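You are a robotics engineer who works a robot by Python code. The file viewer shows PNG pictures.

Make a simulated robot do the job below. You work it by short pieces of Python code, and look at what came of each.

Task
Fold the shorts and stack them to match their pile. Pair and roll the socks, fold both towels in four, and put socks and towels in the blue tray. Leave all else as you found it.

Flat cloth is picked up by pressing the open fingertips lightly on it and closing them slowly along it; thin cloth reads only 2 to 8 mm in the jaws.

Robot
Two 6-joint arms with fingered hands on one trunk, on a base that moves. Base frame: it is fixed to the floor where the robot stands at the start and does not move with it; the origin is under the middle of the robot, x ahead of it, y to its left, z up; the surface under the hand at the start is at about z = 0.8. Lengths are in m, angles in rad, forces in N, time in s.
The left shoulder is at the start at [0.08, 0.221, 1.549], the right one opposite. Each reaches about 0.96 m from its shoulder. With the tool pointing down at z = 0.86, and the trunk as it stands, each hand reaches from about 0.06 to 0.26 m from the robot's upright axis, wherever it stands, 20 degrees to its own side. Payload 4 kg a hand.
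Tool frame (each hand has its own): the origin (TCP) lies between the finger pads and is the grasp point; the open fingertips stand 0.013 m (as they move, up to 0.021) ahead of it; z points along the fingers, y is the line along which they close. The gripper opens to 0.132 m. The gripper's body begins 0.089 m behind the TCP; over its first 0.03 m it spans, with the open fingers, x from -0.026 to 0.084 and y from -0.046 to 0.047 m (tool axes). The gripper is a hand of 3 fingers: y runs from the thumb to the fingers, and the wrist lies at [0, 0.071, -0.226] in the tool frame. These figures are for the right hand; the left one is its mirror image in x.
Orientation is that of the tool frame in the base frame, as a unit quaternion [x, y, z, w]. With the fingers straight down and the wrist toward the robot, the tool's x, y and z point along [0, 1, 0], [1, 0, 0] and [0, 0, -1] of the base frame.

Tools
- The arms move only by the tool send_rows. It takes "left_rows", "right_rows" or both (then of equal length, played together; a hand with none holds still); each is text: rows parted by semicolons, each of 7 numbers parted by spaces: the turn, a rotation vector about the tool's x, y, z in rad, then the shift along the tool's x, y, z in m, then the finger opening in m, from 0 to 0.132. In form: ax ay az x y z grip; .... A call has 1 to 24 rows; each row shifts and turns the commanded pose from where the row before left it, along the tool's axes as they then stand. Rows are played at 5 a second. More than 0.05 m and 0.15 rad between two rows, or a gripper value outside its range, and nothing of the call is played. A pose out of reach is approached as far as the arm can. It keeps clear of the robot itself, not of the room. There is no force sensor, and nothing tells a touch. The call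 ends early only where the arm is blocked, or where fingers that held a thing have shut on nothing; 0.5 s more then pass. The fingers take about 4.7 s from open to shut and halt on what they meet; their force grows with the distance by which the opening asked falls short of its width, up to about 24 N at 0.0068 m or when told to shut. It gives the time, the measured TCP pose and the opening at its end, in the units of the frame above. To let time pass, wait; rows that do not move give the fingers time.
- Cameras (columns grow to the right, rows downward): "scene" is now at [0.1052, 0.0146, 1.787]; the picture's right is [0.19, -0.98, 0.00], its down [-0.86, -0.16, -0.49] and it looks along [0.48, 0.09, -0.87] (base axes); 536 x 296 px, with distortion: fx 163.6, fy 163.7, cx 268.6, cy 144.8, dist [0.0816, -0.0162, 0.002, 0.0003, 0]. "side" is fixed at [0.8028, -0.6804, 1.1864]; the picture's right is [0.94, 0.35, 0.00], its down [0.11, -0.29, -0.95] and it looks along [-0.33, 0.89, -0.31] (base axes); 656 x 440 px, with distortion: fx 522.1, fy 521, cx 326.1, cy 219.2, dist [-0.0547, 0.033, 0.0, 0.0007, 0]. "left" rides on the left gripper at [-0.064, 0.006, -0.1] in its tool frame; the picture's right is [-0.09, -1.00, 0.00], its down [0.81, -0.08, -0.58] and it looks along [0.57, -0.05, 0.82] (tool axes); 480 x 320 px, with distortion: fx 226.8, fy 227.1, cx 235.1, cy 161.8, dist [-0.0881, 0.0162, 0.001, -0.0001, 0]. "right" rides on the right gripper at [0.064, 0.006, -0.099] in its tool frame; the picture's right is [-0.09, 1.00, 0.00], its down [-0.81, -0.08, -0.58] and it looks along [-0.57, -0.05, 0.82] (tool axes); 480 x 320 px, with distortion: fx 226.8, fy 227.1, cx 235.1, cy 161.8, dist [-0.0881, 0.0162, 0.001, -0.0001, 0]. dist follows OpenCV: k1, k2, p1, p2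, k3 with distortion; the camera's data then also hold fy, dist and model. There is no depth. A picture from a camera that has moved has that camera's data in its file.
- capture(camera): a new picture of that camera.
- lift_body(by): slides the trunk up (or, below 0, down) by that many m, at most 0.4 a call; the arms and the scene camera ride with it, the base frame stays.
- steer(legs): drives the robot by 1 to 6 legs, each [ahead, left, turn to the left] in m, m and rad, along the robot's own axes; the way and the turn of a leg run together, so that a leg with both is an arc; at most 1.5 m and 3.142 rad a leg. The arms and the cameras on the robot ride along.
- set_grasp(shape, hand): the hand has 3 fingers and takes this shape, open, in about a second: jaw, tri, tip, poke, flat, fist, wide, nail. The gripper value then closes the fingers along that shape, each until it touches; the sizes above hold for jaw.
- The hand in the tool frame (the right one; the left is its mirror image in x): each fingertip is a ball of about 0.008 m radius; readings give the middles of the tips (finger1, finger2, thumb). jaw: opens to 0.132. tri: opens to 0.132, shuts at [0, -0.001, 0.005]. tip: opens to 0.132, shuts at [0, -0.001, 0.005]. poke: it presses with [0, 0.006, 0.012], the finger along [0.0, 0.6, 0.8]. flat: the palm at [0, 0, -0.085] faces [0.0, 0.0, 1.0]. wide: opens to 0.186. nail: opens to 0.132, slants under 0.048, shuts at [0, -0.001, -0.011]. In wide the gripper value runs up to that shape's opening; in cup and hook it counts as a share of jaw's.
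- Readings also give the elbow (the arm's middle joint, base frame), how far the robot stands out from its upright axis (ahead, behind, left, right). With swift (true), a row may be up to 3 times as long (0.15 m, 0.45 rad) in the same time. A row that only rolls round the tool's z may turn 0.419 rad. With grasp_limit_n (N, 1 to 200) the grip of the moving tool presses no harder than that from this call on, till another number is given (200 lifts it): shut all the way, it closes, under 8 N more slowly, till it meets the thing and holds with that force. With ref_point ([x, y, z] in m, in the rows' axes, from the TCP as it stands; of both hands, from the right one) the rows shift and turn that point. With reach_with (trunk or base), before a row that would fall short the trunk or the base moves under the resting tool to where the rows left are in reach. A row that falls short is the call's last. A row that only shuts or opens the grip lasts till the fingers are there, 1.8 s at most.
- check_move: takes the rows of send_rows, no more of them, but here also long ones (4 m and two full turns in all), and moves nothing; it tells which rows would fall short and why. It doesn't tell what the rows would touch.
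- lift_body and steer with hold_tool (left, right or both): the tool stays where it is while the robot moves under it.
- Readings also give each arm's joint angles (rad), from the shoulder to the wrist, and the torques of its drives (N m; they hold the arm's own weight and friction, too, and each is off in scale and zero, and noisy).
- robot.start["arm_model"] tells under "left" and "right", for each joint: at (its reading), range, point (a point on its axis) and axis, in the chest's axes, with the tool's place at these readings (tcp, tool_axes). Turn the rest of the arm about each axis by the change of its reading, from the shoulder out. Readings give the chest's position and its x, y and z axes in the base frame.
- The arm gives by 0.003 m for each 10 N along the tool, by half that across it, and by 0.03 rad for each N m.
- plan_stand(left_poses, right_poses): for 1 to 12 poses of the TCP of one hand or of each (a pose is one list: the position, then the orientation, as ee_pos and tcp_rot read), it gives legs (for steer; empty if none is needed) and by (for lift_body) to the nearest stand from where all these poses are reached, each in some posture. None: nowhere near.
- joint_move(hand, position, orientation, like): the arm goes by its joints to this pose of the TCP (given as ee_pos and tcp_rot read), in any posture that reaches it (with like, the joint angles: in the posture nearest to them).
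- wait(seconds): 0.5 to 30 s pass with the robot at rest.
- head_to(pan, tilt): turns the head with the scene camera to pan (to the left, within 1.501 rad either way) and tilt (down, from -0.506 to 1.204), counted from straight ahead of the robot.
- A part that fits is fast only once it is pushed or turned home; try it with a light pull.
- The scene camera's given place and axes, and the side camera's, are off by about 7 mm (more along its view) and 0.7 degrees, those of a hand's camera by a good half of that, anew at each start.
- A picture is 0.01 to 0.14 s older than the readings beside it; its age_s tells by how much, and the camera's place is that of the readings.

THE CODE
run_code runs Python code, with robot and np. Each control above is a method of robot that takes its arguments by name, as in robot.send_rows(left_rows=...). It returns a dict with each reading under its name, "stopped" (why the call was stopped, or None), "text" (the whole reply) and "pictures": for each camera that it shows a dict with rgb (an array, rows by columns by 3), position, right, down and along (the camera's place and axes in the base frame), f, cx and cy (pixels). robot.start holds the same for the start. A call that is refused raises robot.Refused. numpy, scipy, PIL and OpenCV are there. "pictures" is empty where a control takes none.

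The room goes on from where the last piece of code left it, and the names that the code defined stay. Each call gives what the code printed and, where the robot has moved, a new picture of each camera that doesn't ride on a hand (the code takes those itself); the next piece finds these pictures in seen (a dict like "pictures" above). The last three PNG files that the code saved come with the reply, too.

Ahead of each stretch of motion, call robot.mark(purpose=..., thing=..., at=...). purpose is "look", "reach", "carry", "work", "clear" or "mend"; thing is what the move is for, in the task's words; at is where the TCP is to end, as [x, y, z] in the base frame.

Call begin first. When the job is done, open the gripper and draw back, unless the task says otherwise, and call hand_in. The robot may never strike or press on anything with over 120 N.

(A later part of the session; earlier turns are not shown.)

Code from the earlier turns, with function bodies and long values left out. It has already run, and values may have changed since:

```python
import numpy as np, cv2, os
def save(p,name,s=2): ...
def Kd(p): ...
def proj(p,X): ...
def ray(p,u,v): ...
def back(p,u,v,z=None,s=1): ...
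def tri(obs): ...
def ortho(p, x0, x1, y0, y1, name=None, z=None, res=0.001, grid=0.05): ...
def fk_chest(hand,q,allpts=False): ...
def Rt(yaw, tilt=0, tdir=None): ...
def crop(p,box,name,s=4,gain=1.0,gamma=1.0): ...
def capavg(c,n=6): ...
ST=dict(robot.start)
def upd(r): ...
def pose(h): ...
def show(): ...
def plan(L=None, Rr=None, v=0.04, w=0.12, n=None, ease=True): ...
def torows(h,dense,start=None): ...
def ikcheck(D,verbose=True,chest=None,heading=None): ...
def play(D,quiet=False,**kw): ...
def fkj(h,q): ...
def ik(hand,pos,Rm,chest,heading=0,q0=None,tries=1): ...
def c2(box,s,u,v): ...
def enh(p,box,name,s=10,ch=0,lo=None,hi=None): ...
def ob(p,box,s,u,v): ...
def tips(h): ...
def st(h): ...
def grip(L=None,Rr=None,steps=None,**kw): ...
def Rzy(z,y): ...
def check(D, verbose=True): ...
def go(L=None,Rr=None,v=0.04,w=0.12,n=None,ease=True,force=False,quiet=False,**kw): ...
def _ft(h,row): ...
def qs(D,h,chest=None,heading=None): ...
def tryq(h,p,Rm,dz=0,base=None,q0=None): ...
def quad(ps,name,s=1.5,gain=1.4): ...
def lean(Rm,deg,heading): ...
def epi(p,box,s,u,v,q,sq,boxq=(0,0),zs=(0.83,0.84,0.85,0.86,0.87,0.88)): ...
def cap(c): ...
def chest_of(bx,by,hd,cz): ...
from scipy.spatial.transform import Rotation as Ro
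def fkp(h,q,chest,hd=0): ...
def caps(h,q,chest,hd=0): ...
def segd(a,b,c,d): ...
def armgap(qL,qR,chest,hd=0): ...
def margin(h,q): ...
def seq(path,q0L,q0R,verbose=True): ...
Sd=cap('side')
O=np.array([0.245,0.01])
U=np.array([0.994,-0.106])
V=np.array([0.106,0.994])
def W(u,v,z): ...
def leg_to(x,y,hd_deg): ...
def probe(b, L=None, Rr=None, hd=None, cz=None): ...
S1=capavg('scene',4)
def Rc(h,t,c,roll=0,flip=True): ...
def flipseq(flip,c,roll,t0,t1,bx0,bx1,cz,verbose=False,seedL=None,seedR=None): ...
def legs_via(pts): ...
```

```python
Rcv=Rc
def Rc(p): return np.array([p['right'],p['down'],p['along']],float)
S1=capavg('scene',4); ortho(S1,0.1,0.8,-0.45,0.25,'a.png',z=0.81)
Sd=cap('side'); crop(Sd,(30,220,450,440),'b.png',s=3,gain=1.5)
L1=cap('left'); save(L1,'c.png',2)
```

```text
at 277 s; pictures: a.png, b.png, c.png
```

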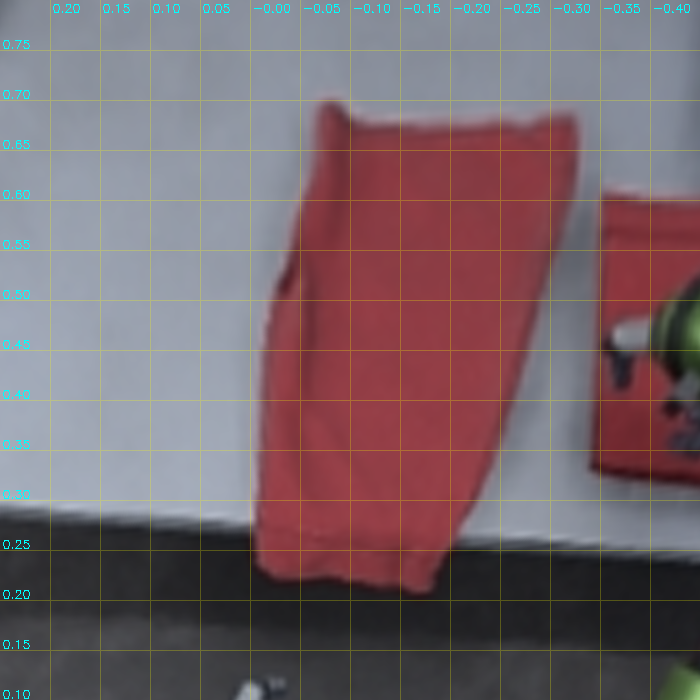

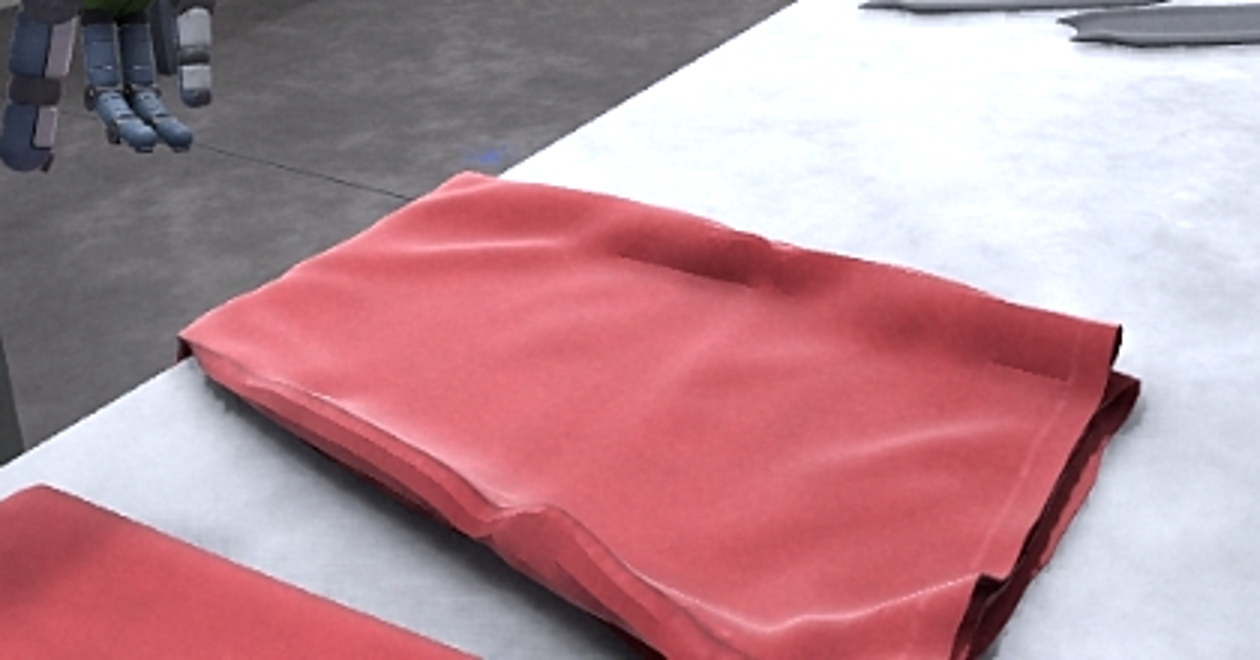

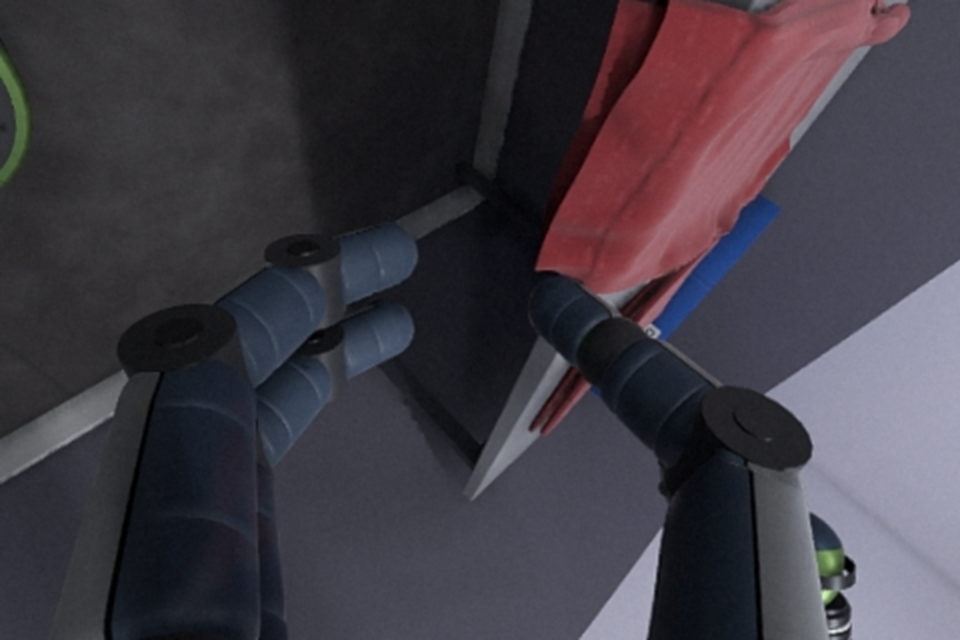

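```python
Lk=[((0.12,0.01,0.85),Rt(-110,55,-15),0.05),((0.14,0.02,0.85),Rt(-55,62,-22),0.07),((0.175,-0.01,0.812),Rcv('left',75,25,0,False),0.09)]
Rk=[((0.24,-0.30,0.94),Rt(-80,35,5),0.06),((0.185,-0.23,0.88),Rt(-40,58,15),0.075),((0.16,-0.175,0.812),Rcv('right',75,25,0,False),0.09)]
D=plan(L=Lk,Rr=Rk,v=0.04,w=0.14)
print(ikcheck(D)); ok=check(D)
print(qs(D,'left')[-1] if ok else '')
```

```text
left rows 25 bad [] margin 0.18 (5, 9) maxstep 0.17 end q [-0.36 -0.6   0.    1.8   0.22 -0.57 -0.16]
right rows 25 bad [] margin 0.29 (5, 9) maxstep 0.13 end q [-0.33 -0.59  0.    1.79  0.27 -0.59 -0.24]
True
check ok
[-0.36 -0.6   1.8   0.22 -0.57 -0.16  0.  ]
at 277 s; pictures: scene, side
```

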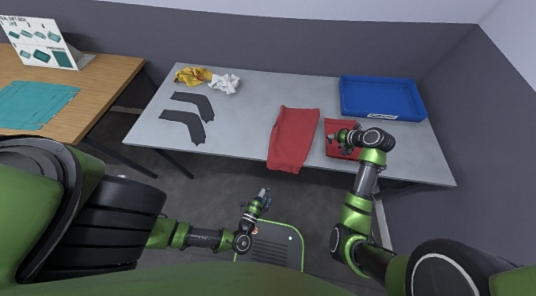

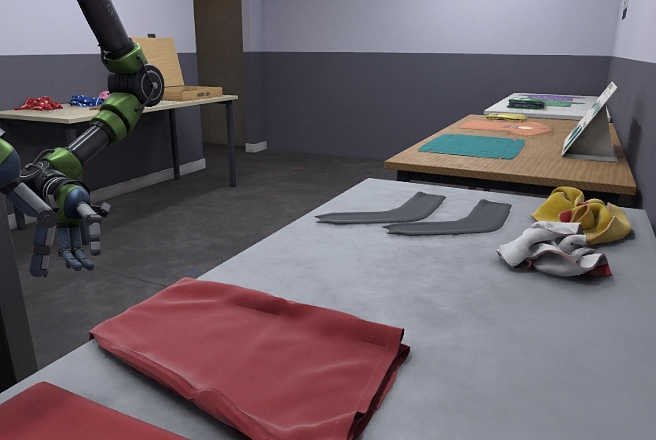

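```python
play(D)
L2=capavg('left',3); R2=capavg('right',3); S2=capavg('scene',3)
save(L2,'a.png',2); save(R2,'b.png',2)
```

```text
left err [-0.001  0.002  0.   ] rot 0.007
right err [-0.001  0.002  0.   ] rot 0.002
left [ 0.174 -0.008  0.812] z [ 0.83 -0.51 -0.23] y [ 0.25 -0.03  0.97] open 0.0916 q [-0.39 -0.6   0.    1.8   0.2  -0.56 -0.13]
right [ 0.159 -0.173  0.812] z [ 0.91  0.33 -0.24] y [ 0.26 -0.03  0.97] open 0.0908 q [-0.32 -0.6   0.    1.8   0.28 -0.59 -0.26]
base [-0.2071, -0.0484, -0.116] chest [-0.2061, -0.0463, 1.424] t 284.3 stopped None
at 284 s; pictures: scene, side, a.png, b.png
```

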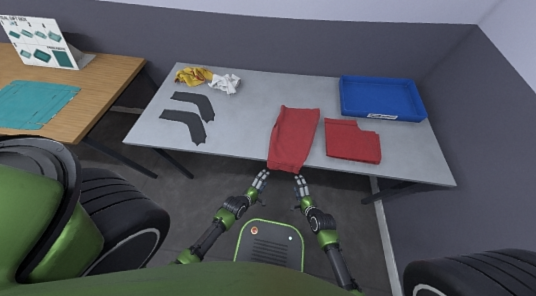

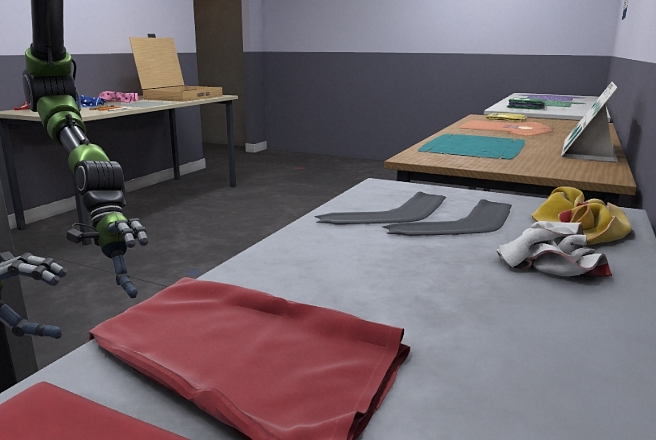

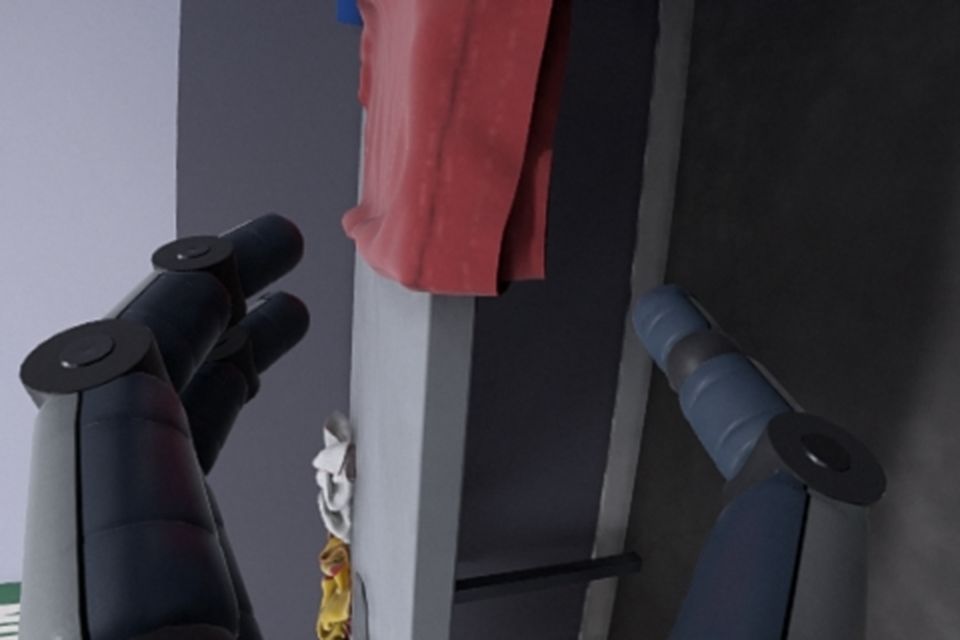

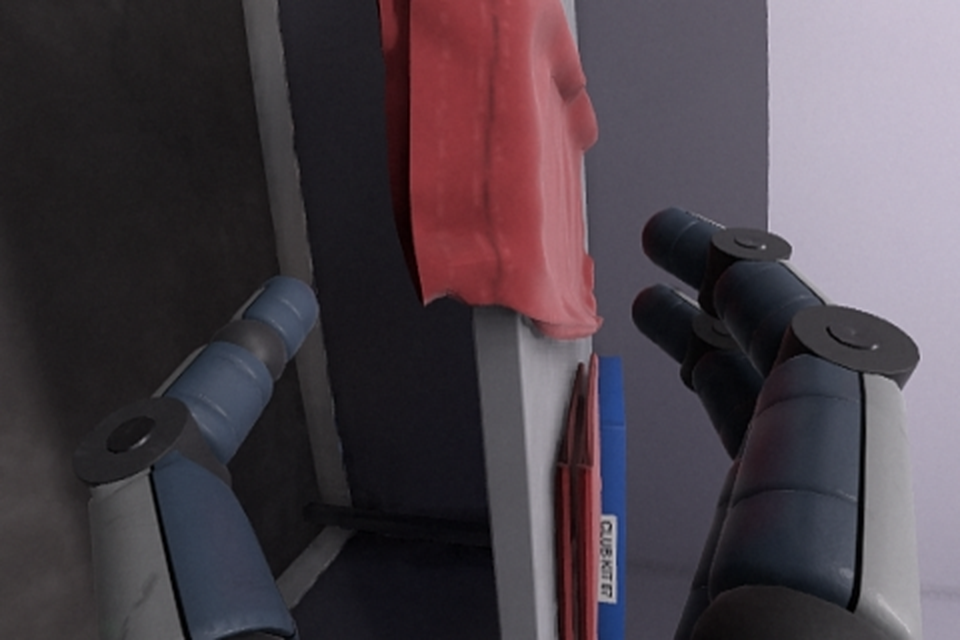

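```python
print('side upper tip',tri([(R2,423,305,2),(L1,536,271,2)]))
def on_y(p,u,v,s,y):
    d=ray(p,u/s,v/s); d=np.array(d).ravel(); t=(y-p['position'][1])/d[1]; return p['position']+t*d
def on_x(p,u,v,s,x):
    d=ray(p,u/s,v/s); d=np.array(d).ravel(); t=(x-p['position'][0])/d[0]; return p['position']+t*d
print(L2['position'],R2['position'],L1['position'])
for nm,p,u,v in [('Lup',L2,497,295),('Llow',L2,544,278),('Ltab top',L2,430,300),('Ltab bot',L2,475,300),('Rup',R2,423,305),('Rlow',R2,388,150),('Rup2',R2,410,150),('Rtab top',R2,518,315),('Rtab bot',R2,473,315)]:
    print(nm,[np.round(on_x(p,u,v,2,x),3) for x in (0.24,0.26,0.28,0.295)])
crop(L2,(150,0,330,180),'a.png',s=5,gain=1.8); crop(R2,(150,0,330,180),'b.png',s=5,gain=1.8); crop(L1,(250,0,430,180),'c.png',s=5,gain=1.8)
```

```text
side upper tip (array([ 0.231, -0.189,  0.765]), [0.0007, 0.0007])
[ 0.061 -0.012  0.848] [ 0.048 -0.144  0.848] [0.041 0.069 0.869]
Lup [array([ 0.24 , -0.011,  0.78 ]), array([ 0.26 , -0.011,  0.773]), array([ 0.28 , -0.011,  0.765]), array([ 0.295, -0.011,  0.76 ])]
Llow [array([ 0.24 , -0.02 ,  0.759]), array([ 0.26 , -0.021,  0.749]), array([ 0.28 , -0.021,  0.739]), array([ 0.295, -0.022,  0.732])]
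Ltab top [array([ 0.24 , -0.008,  0.809]), array([ 0.26 , -0.008,  0.805]), array([ 0.28 , -0.007,  0.8  ]), array([ 0.295, -0.007,  0.797])]
Ltab bot [array([ 0.24 , -0.009,  0.79 ]), array([ 0.26 , -0.008,  0.783]), array([ 0.28 , -0.008,  0.777]), array([ 0.295, -0.008,  0.772])]
Rup [array([ 0.24 , -0.191,  0.761]), array([ 0.26 , -0.196,  0.752]), array([ 0.28 , -0.201,  0.743]), array([ 0.295, -0.205,  0.736])]
Rlow [array([ 0.24 , -0.12 ,  0.755]), array([ 0.26 , -0.117,  0.745]), array([ 0.28 , -0.115,  0.735]), array([ 0.295, -0.113,  0.728])]
Rup2 [array([ 0.24 , -0.121,  0.765]), array([ 0.26 , -0.119,  0.757]), array([ 0.28 , -0.117,  0.748]), array([ 0.295, -0.115,  0.742])]
Rtab top [array([ 0.24 , -0.198,  0.806]), array([ 0.26 , -0.203,  0.802]), array([ 0.28 , -0.209,  0.797]), array([ 0.295, -0.213,  0.794])]
Rtab bot [array([ 0.24 , -0.197,  0.785]), array([ 0.26 , -0.202,  0.778]), array([ 0.28 , -0.208,  0.772]), array([ 0.295, -0.212,  0.767])]
at 284 s; pictures: a.png, b.png, c.png
```

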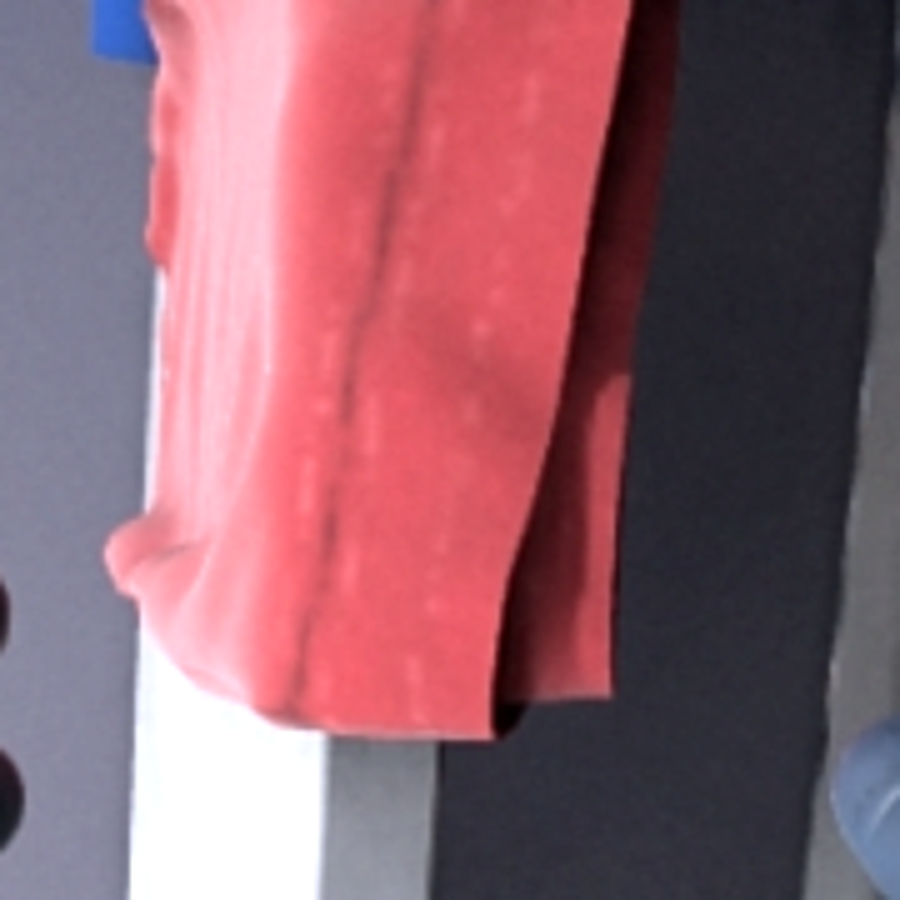

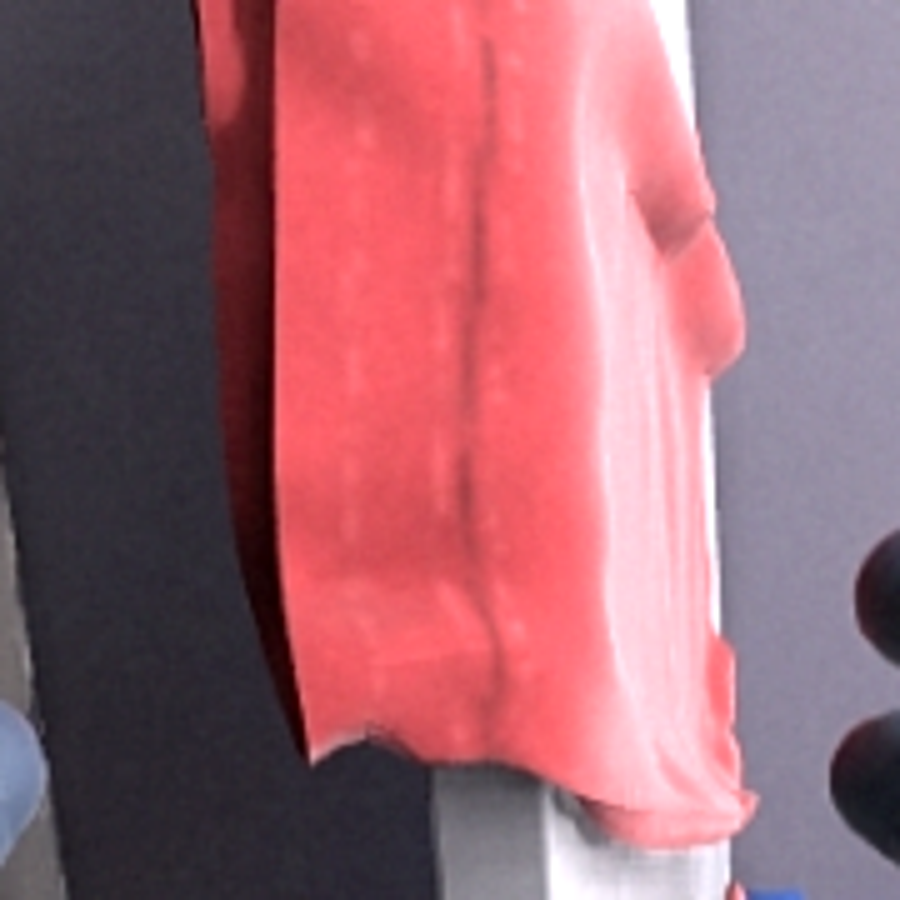

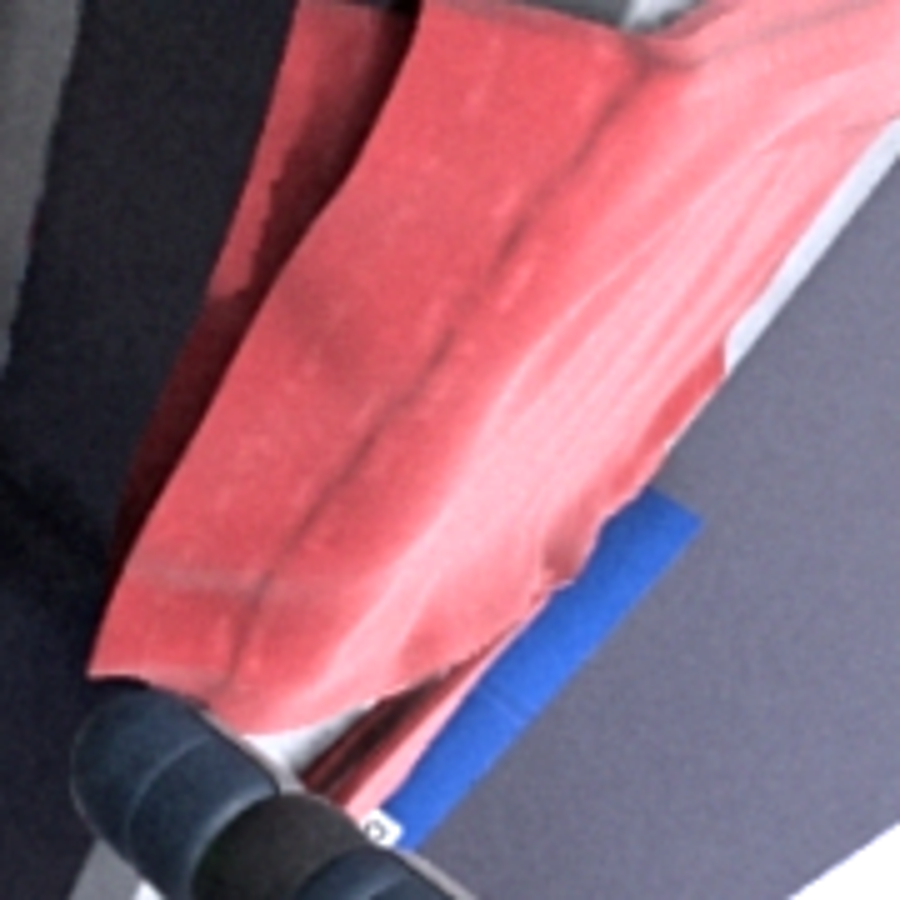

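```python
o=[(L2,150*5+627,375,5),(R2,150*5+207,130,5),(L1,250*5+208,300,5)]
print(tri(o),tri(o[:2]))
# intersect edge curves seen from L2 and R2/L1 through plane sweeps
def edge_tri(pa,pts_a,pb,pts_b,s):
    pb_=np.array(pts_b,float)/s; dense=np.concatenate([np.linspace(pb_[i],pb_[i+1],30) for i in range(len(pb_)-1)])
    for u,v in pts_a:
        d=np.array(ray(pa,u/s,v/s)).ravel(); ts=np.linspace(0.12,0.35,400); X=pa['position']+ts[:,None]*d
        uv=proj(pb,X); dd=np.linalg.norm(uv[:,None]-dense[None],axis=2).min(1); i=dd.argmin(); print(np.round(X[i],3),'%.2f'%dd[i])
lowL1=[(1250+296,0),(1250+270,110),(1250+208,300),(1250+150,420),(1250+110,540),(1250+105,620)]
edge_tri(L2,[(750+611,690),(750+618,520),(750+640,300),(750+668,110),(750+680,5)],L1,lowL1,5)
upL1=[(1250+418,0),(1250+400,70),(1250+345,180),(1250+270,285),(1250+200,430),(1250+120,580),(1250+90,675)]
edge_tri(L2,[(750+492,735),(750+505,580),(750+555,420),(750+590,200),(750+630,5)],L1,upL1,5)
```

```text
(array([ 0.248, -0.077,  0.755]), [0.001, 0.0007, 0.0011]) (array([ 0.246, -0.078,  0.756]), [0.0003, 0.0003])
[ 0.267 -0.022  0.745] 0.51
[ 0.311 -0.065  0.724] 0.02
[ 0.35  -0.135  0.702] 0.61
[ 0.304 -0.162  0.72 ] 0.24
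[ 0.318 -0.198  0.711] 0.66
[ 0.264 -0.012  0.771] 0.03
[ 0.303 -0.047  0.756] 0.04
[ 0.256 -0.07   0.765] 0.93
[ 0.345 -0.158  0.72 ] 0.25
[ 0.324 -0.2    0.721] 1.43
at 284 s; pictures: none, as the robot has not moved
```

```python
def from_thumb(h,p,Rm,g): return (np.array(p)-Rm@np.array([0,-(g/2+0.009),0.004]),Rm,g)
def scoop(h,y,xe):
    s=1 if h=='left' else -1
    return [from_thumb(h,(xe-0.048,y+s*0.012,0.728),Rcv(h,88,25,0,False),0.092),
            from_thumb(h,(xe+0.001,y,0.731),Rcv(h,92,25,0,False),0.09)],\
           [from_thumb(h,(xe-0.002,y,0.755),Rcv(h,92,25,0,False),0.068),
            from_thumb(h,(xe-0.015,y,0.772),Rcv(h,90,25,0,False),0.052),
            from_thumb(h,(xe-0.017,y,0.788),Rcv(h,86,25,0,False),0.036)]
La,Lb=scoop('left',-0.043,0.276); Ra,Rb=scoop('right',-0.16,0.268)
robot.mark(purpose='reach',thing='shorts',at=[0.256,-0.043,0.806])
D=plan(L=La,Rr=Ra,v=0.025); print(ikcheck(D))
if check(D):
    play(D); print(tips('left'),tips('right'))
    quad([cap('left'),cap('right')],'c.png')
```

```text
left rows 6 bad [] margin 0.58 (1, 0) maxstep 0.14 end q [-0.34 -0.3   0.    1.33  0.42 -0.15 -0.48]
right rows 6 bad [] margin 0.60 (1, 0) maxstep 0.15 end q [-0.31 -0.28  0.    1.32  0.59 -0.17 -0.68]
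True
check ok
left err [ 0.     0.    -0.001] rot 0.008
right err [ 0.001 -0.     0.001] rot 0.007
left [ 0.272 -0.041  0.784] z [ 0.86 -0.51  0.03] y [-0.03  0.01  1.  ] open 0.0912 q [-0.35 -0.31  0.    1.34  0.4  -0.15 -0.45]
right [ 0.264 -0.161  0.785] z [0.94 0.33 0.03] y [-0.04  0.01  1.  ] open 0.0924 q [-0.31 -0.3   0.    1.34  0.6  -0.17 -0.69]
base [-0.2071, -0.0484, -0.116] chest [-0.2051, -0.0465, 1.424] t 286.8 stopped None
[[ 0.269 -0.054  0.838]
 [ 0.28  -0.033  0.837]
 [ 0.277 -0.044  0.73 ]] [[ 0.264 -0.148  0.838]
 [ 0.272 -0.17   0.838]
 [ 0.269 -0.161  0.73 ]]
at 287 s; pictures: scene, side, c.png
```

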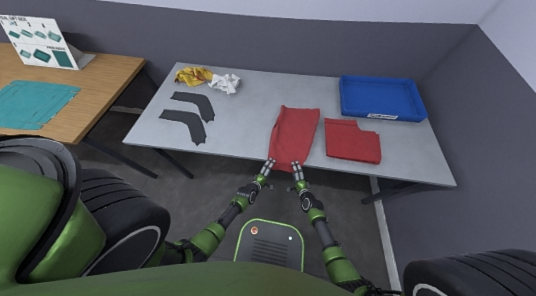

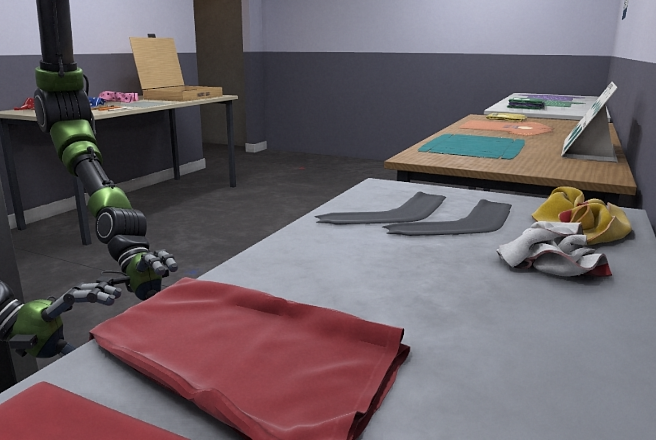

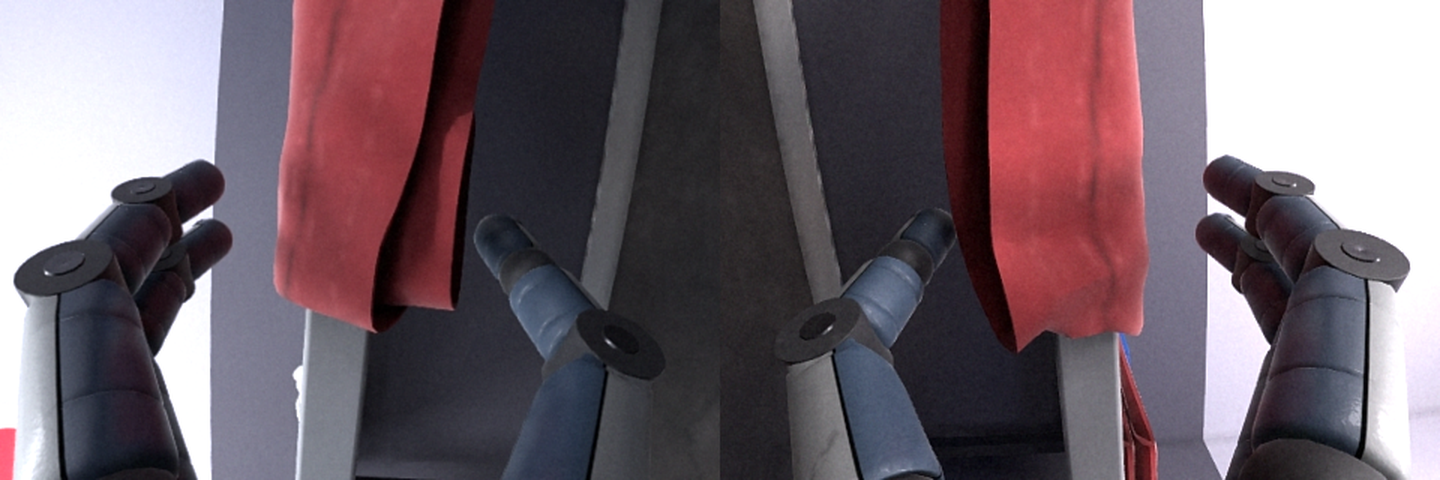

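```python
D=plan(L=Lb,Rr=Rb,n=12,ease=False); print(ikcheck(D))
if check(D):
    play(D); print(tips('left'),tips('right'))
    quad([cap('left'),cap('right')],'c.png')
```

```text
left rows 12 bad [] margin 0.76 (1, 11) maxstep 0.06 end q [-0.36 -0.39  0.    1.58  0.19 -0.39 -0.2 ]
right rows 12 bad [] margin 0.77 (1, 11) maxstep 0.05 end q [-0.32 -0.38  0.    1.57  0.29 -0.41 -0.34]
True
check ok
left err [-0.001 -0.001  0.   ] rot 0.006
right err [ 0.    -0.001 -0.001] rot 0.005
left [ 0.257 -0.042  0.816] z [ 0.86 -0.51 -0.06] y [ 0.07 -0.01  1.  ] open 0.0344 q [-0.38 -0.4   0.    1.59  0.14 -0.38 -0.14]
right [ 0.249 -0.162  0.815] z [ 0.94  0.32 -0.06] y [ 0.07 -0.01  1.  ] open 0.0268 q [-0.32 -0.39  0.    1.58  0.28 -0.39 -0.32]
base [-0.2071, -0.0484, -0.116] chest [-0.2053, -0.0464, 1.424] t 289.7 stopped None
[[ 0.257 -0.055  0.84 ]
 [ 0.269 -0.034  0.841]
 [ 0.259 -0.044  0.79 ]] [[ 0.249 -0.15   0.832]
 [ 0.257 -0.173  0.832]
 [ 0.249 -0.161  0.8  ]]
at 290 s; pictures: scene, side, c.png
```

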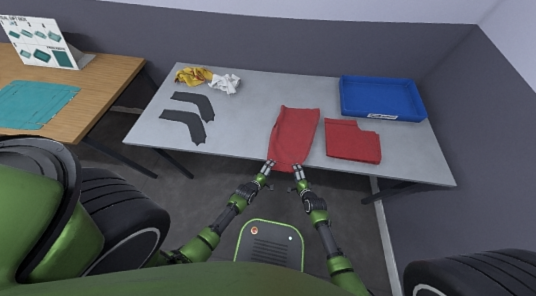

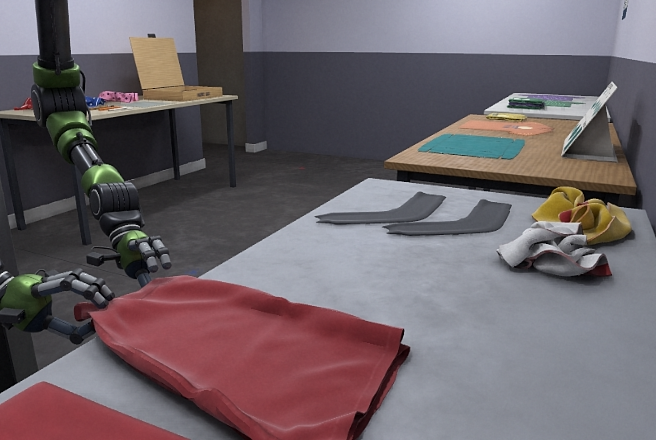

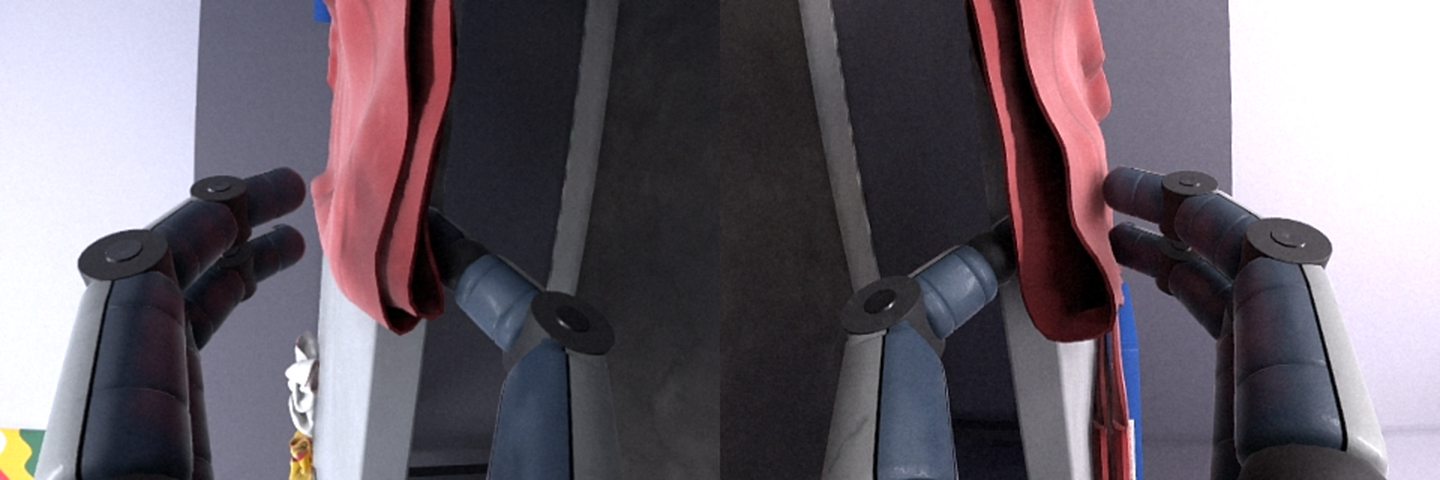

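```python
L3=capavg('left',4); R3=capavg('right',4); Sd=capavg('side',3)
crop(L3,(180,0,360,250),'a.png',s=4,gain=1.3,gamma=0.55); crop(R3,(120,0,300,250),'b.png',s=4,gain=1.3,gamma=0.55); crop(Sd,(30,240,200,380),'c.png',s=6,gain=1.3,gamma=0.7)
```

```text
at 290 s; pictures: a.png, b.png, c.png
```

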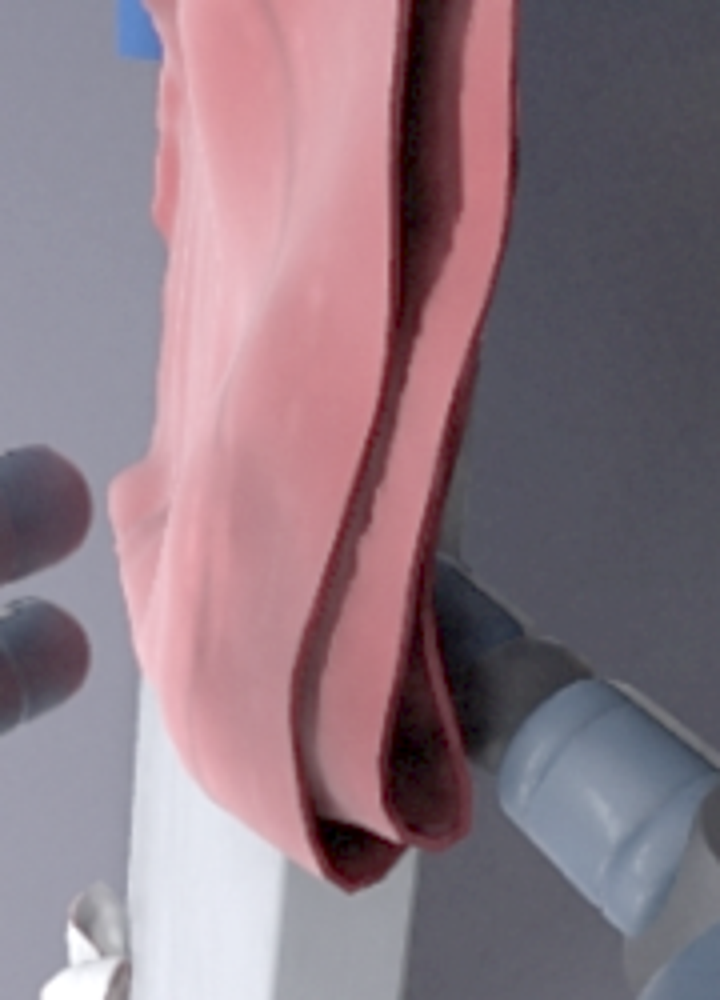

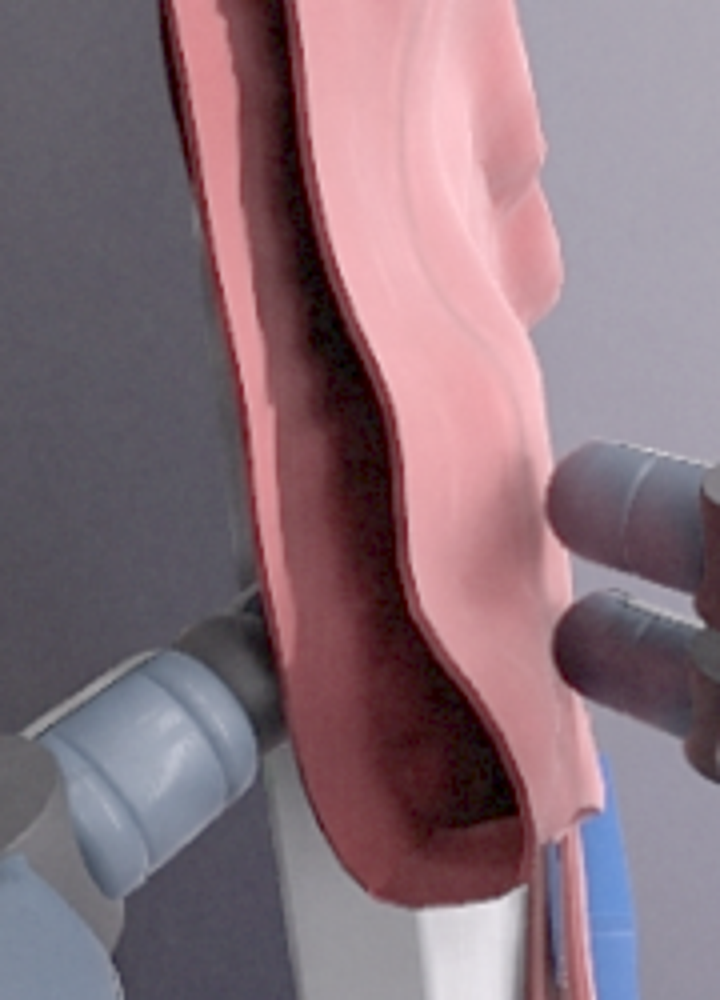

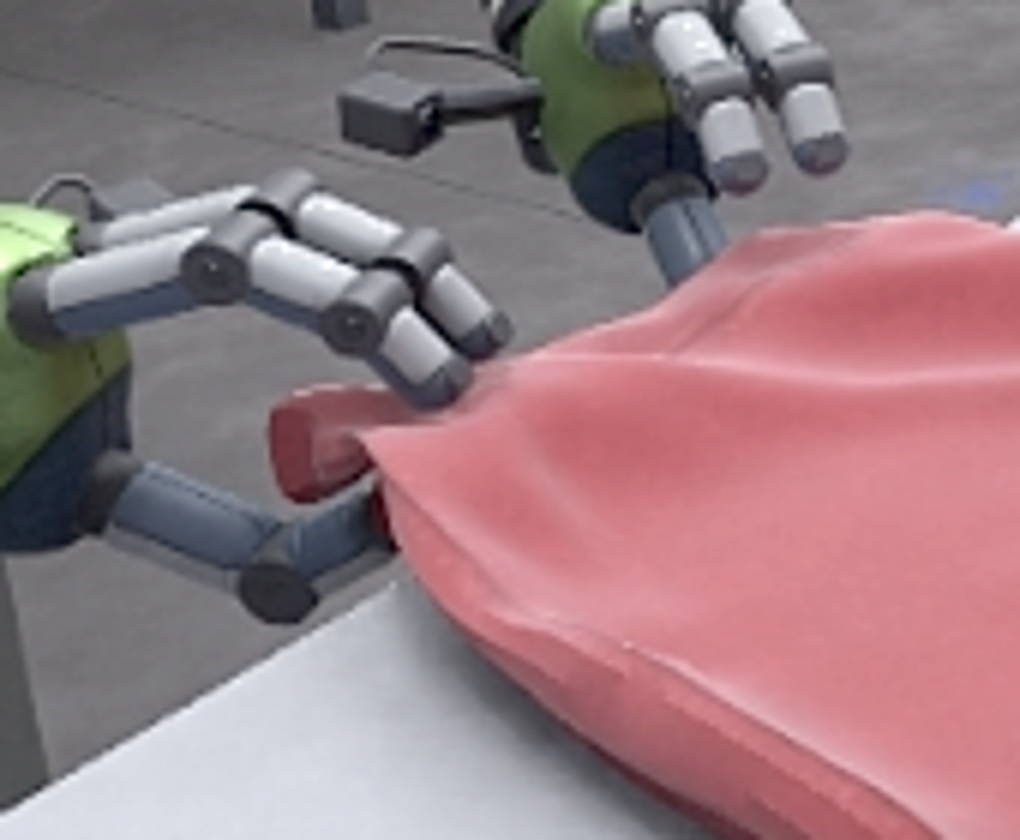

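```python
grip(L=[0.018,0],Rr=[0.018,0]); show()
robot.mark(purpose='work',thing='shorts',at=[0.77,-0.1,0.83])
go(L=[((0.26,-0.042,0.865),Rcv('left',86,25,0,False),0)],Rr=[((0.252,-0.162,0.865),Rcv('right',86,25,0,False),0)],v=0.025,quiet=True)
show()
L3=capavg('left',4); R3=capavg('right',4); Sd=capavg('side',3)
crop(L3,(180,0,400,280),'a.png',s=3,gain=1.3,gamma=0.55); crop(R3,(80,0,300,280),'b.png',s=3,gain=1.3,gamma=0.55); crop(Sd,(30,220,250,400),'c.png',s=5,gain=1.3,gamma=0.7)
```

```text
left [ 0.257 -0.042  0.815] z [ 0.86 -0.51 -0.06] y [ 0.07 -0.01  1.  ] open 0.0 q [-0.38 -0.4   0.    1.58  0.14 -0.38 -0.14]
right [ 0.249 -0.162  0.815] z [ 0.95  0.32 -0.06] y [ 0.07 -0.01  1.  ] open 0.0116 q [-0.32 -0.39  0.    1.58  0.28 -0.39 -0.32]
base [-0.2071, -0.0484, -0.116] chest [-0.2053, -0.0465, 1.424] t 292.9 stopped None
check ok
left [ 0.261 -0.042  0.865] z [ 0.85 -0.51 -0.07] y [ 0.08 -0.    1.  ] open 0.0 q [-0.36 -0.44  0.    1.78  0.14 -0.53 -0.14]
right [ 0.252 -0.162  0.865] z [ 0.94  0.33 -0.06] y [ 0.07 -0.01  1.  ] open 0.0116 q [-0.31 -0.44  0.    1.77  0.24 -0.54 -0.28]
base [-0.2071, -0.0484, -0.116] chest [-0.2052, -0.0465, 1.424] t 294.1 stopped None
at 294 s; pictures: scene, side, a.png, b.png, c.png
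```

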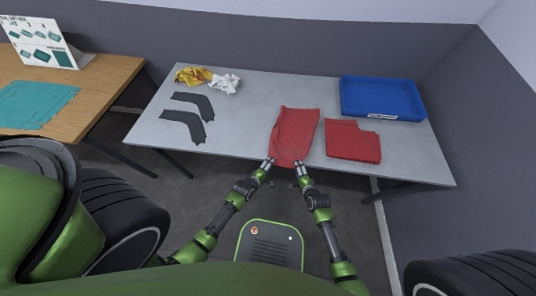

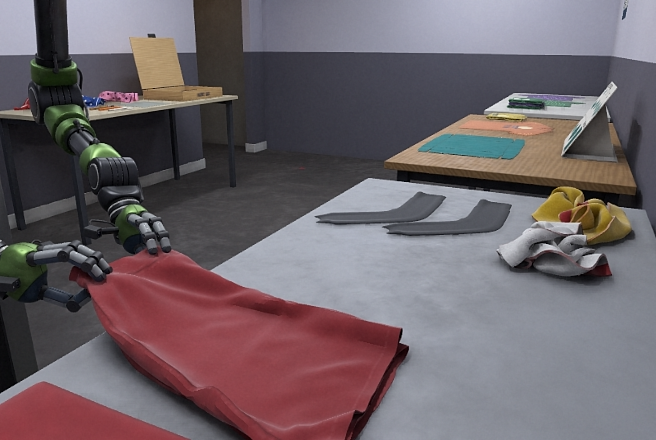

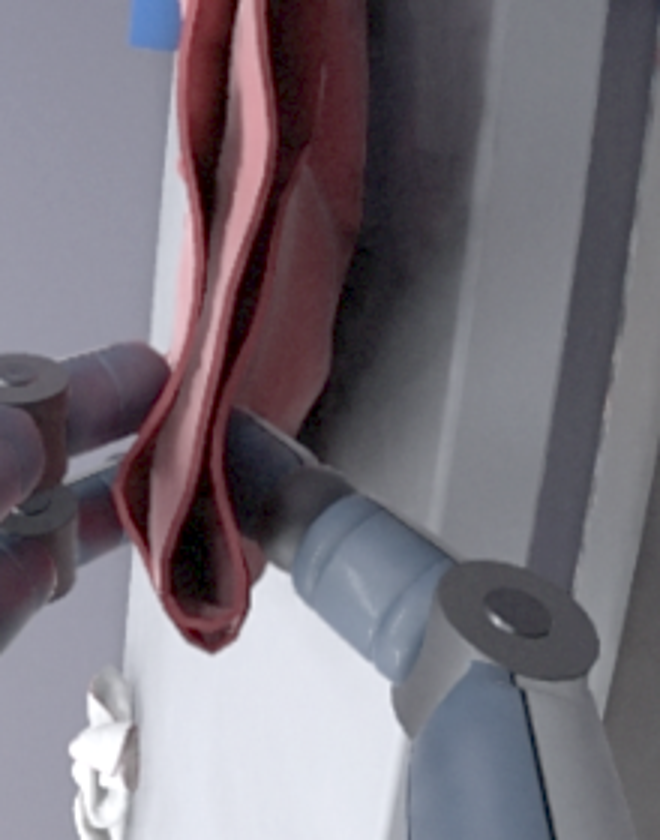

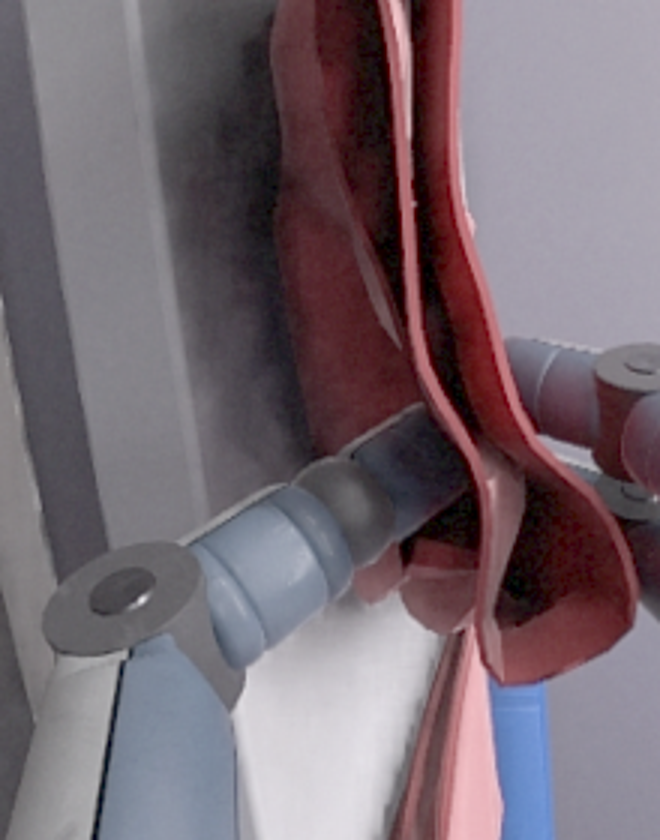

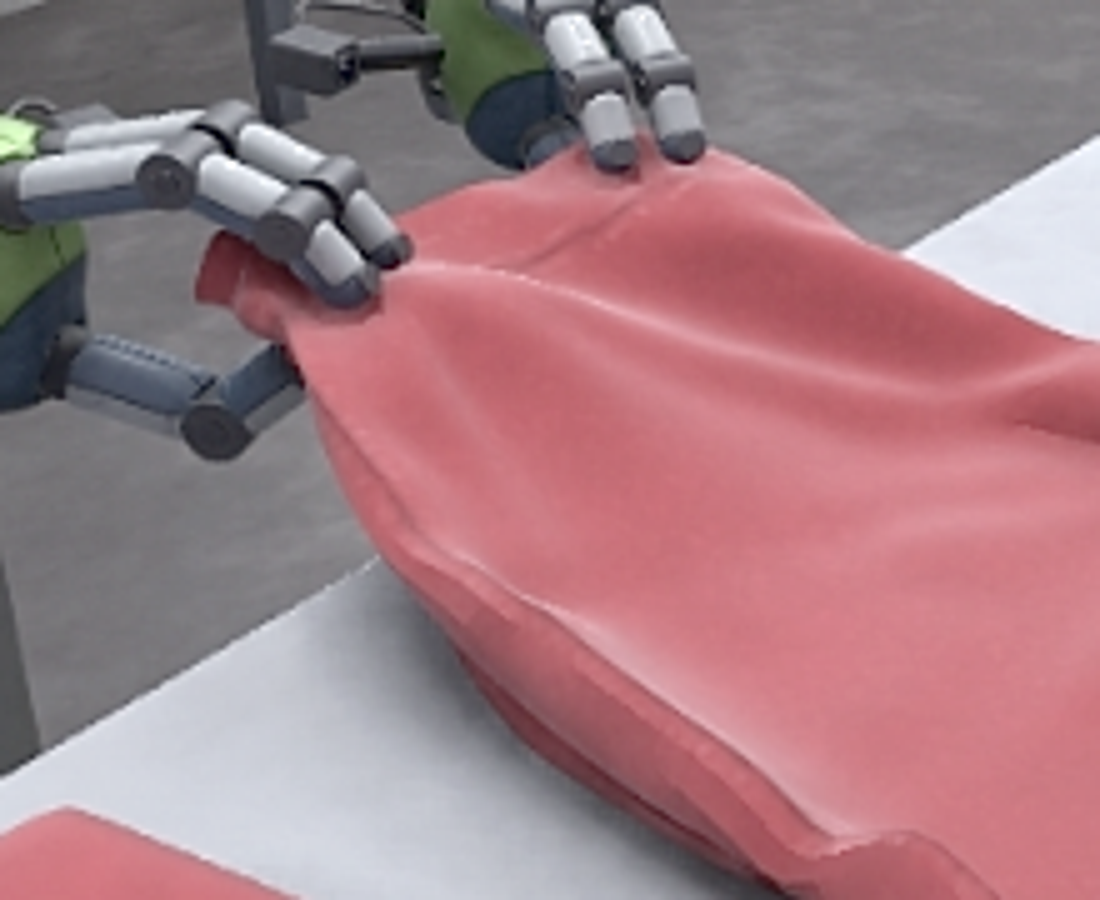

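```python
print(ST['left_fingertips'],ST['right_fingertips'])
vL=float((pose('left')[0][:2]-O)@V); vR=float((pose('right')[0][:2]-O)@V); uL=float((pose('left')[0][:2]-O)@U); uR=float((pose('right')[0][:2]-O)@U)
print(uL,vL,uR,vR)
D=plan(L=[(W(0.085,vL,0.888),Rcv('left',35,25,0,False),0)],Rr=[(W(0.088,vR,0.888),Rcv('right',35,25,0,False),0)],v=0.03,w=0.14)
print(ikcheck(D)); ok=check(D)
b1=np.array(ST['robot x, y, heading'][:2])+U*0.35
ok2=probe(b1,L=[(W(0.435,vL,0.968),Rcv('left',35,25,0,False),0),(W(0.47,vL,0.9),Rcv('left',18,25,0,False),0),(W(0.49,vL,0.838),Rcv('left',3,25,0,False),0)],Rr=[(W(0.438,vR,0.968),Rcv('right',35,25,0,False),0),(W(0.47,vR,0.9),Rcv('right',18,25,0,False),0),(W(0.49,vR,0.838),Rcv('right',3,25,0,False),0)],cz=1.504)
print(ok,ok2,b1)
if ok:
    play(D,quiet=True)
    if ST['stopped'] is None:
        upd(robot.lift_body(by=0.08))
        upd(robot.steer(legs=legs_via([(b1[0],b1[1],np.degrees(ST['robot x, y, heading'][2]))])))
    show(); quad([cap('left'),cap('right')],'c.png')
```

```text
[[-0.0121, 0.0079, 0.0064], [0.0122, 0.0057, 0.0054], [0.0, -0.0115, 0.0045]] [[0.0123, 0.009, 0.0031], [-0.0117, 0.0099, 0.0038], [0.0003, -0.0078, 0.0006]]
0.02121719999999998 -0.05001320000000001 0.025477600000000027 -0.1700948
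left rows 8 bad [] margin 0.14 (5, 7) maxstep 0.22 end q [-0.17  0.04  0.    1.76  0.37 -1.86  0.01]
right rows 8 bad [] margin 0.13 (5, 7) maxstep 0.22 end q [-0.16  0.06  0.    1.75  0.36 -1.87 -0.02]
True
check ok
left hand would fall short: row 20 (row 20: the arm is stretched; short by 0.004 m and 0.017 rad; the last pose is in reach with the trunk moved by -0.05 m; with reach_with the robot looks for a place from which the rows are in reach)
right hand would fall short: row 20 (row 20: the arm is stretched; short by 0.005 m and 0.017 rad; the last pose is in reach with the trunk moved by -0.05 m; with reach_with the robot looks for a place from which the rows are in reach)
True False [ 0.141 -0.085]
left [ 0.672 -0.088  0.968] z [ 0.47 -0.47 -0.74] y [ 0.81 -0.09  0.58] open 0.0 q [-0.18  0.03  0.    1.78  0.36 -1.87  0.02]
right [ 0.662 -0.207  0.968] z [ 0.56  0.37 -0.74] y [ 0.82 -0.09  0.57] open 0.0096 q [-0.16  0.04  0.    1.77  0.37 -1.88 -0.02]
base [0.1431, -0.086, -0.114] chest [0.1447, -0.0839, 1.5038] t 301.2 stopped None
at 301 s; pictures: scene, side, c.png
```

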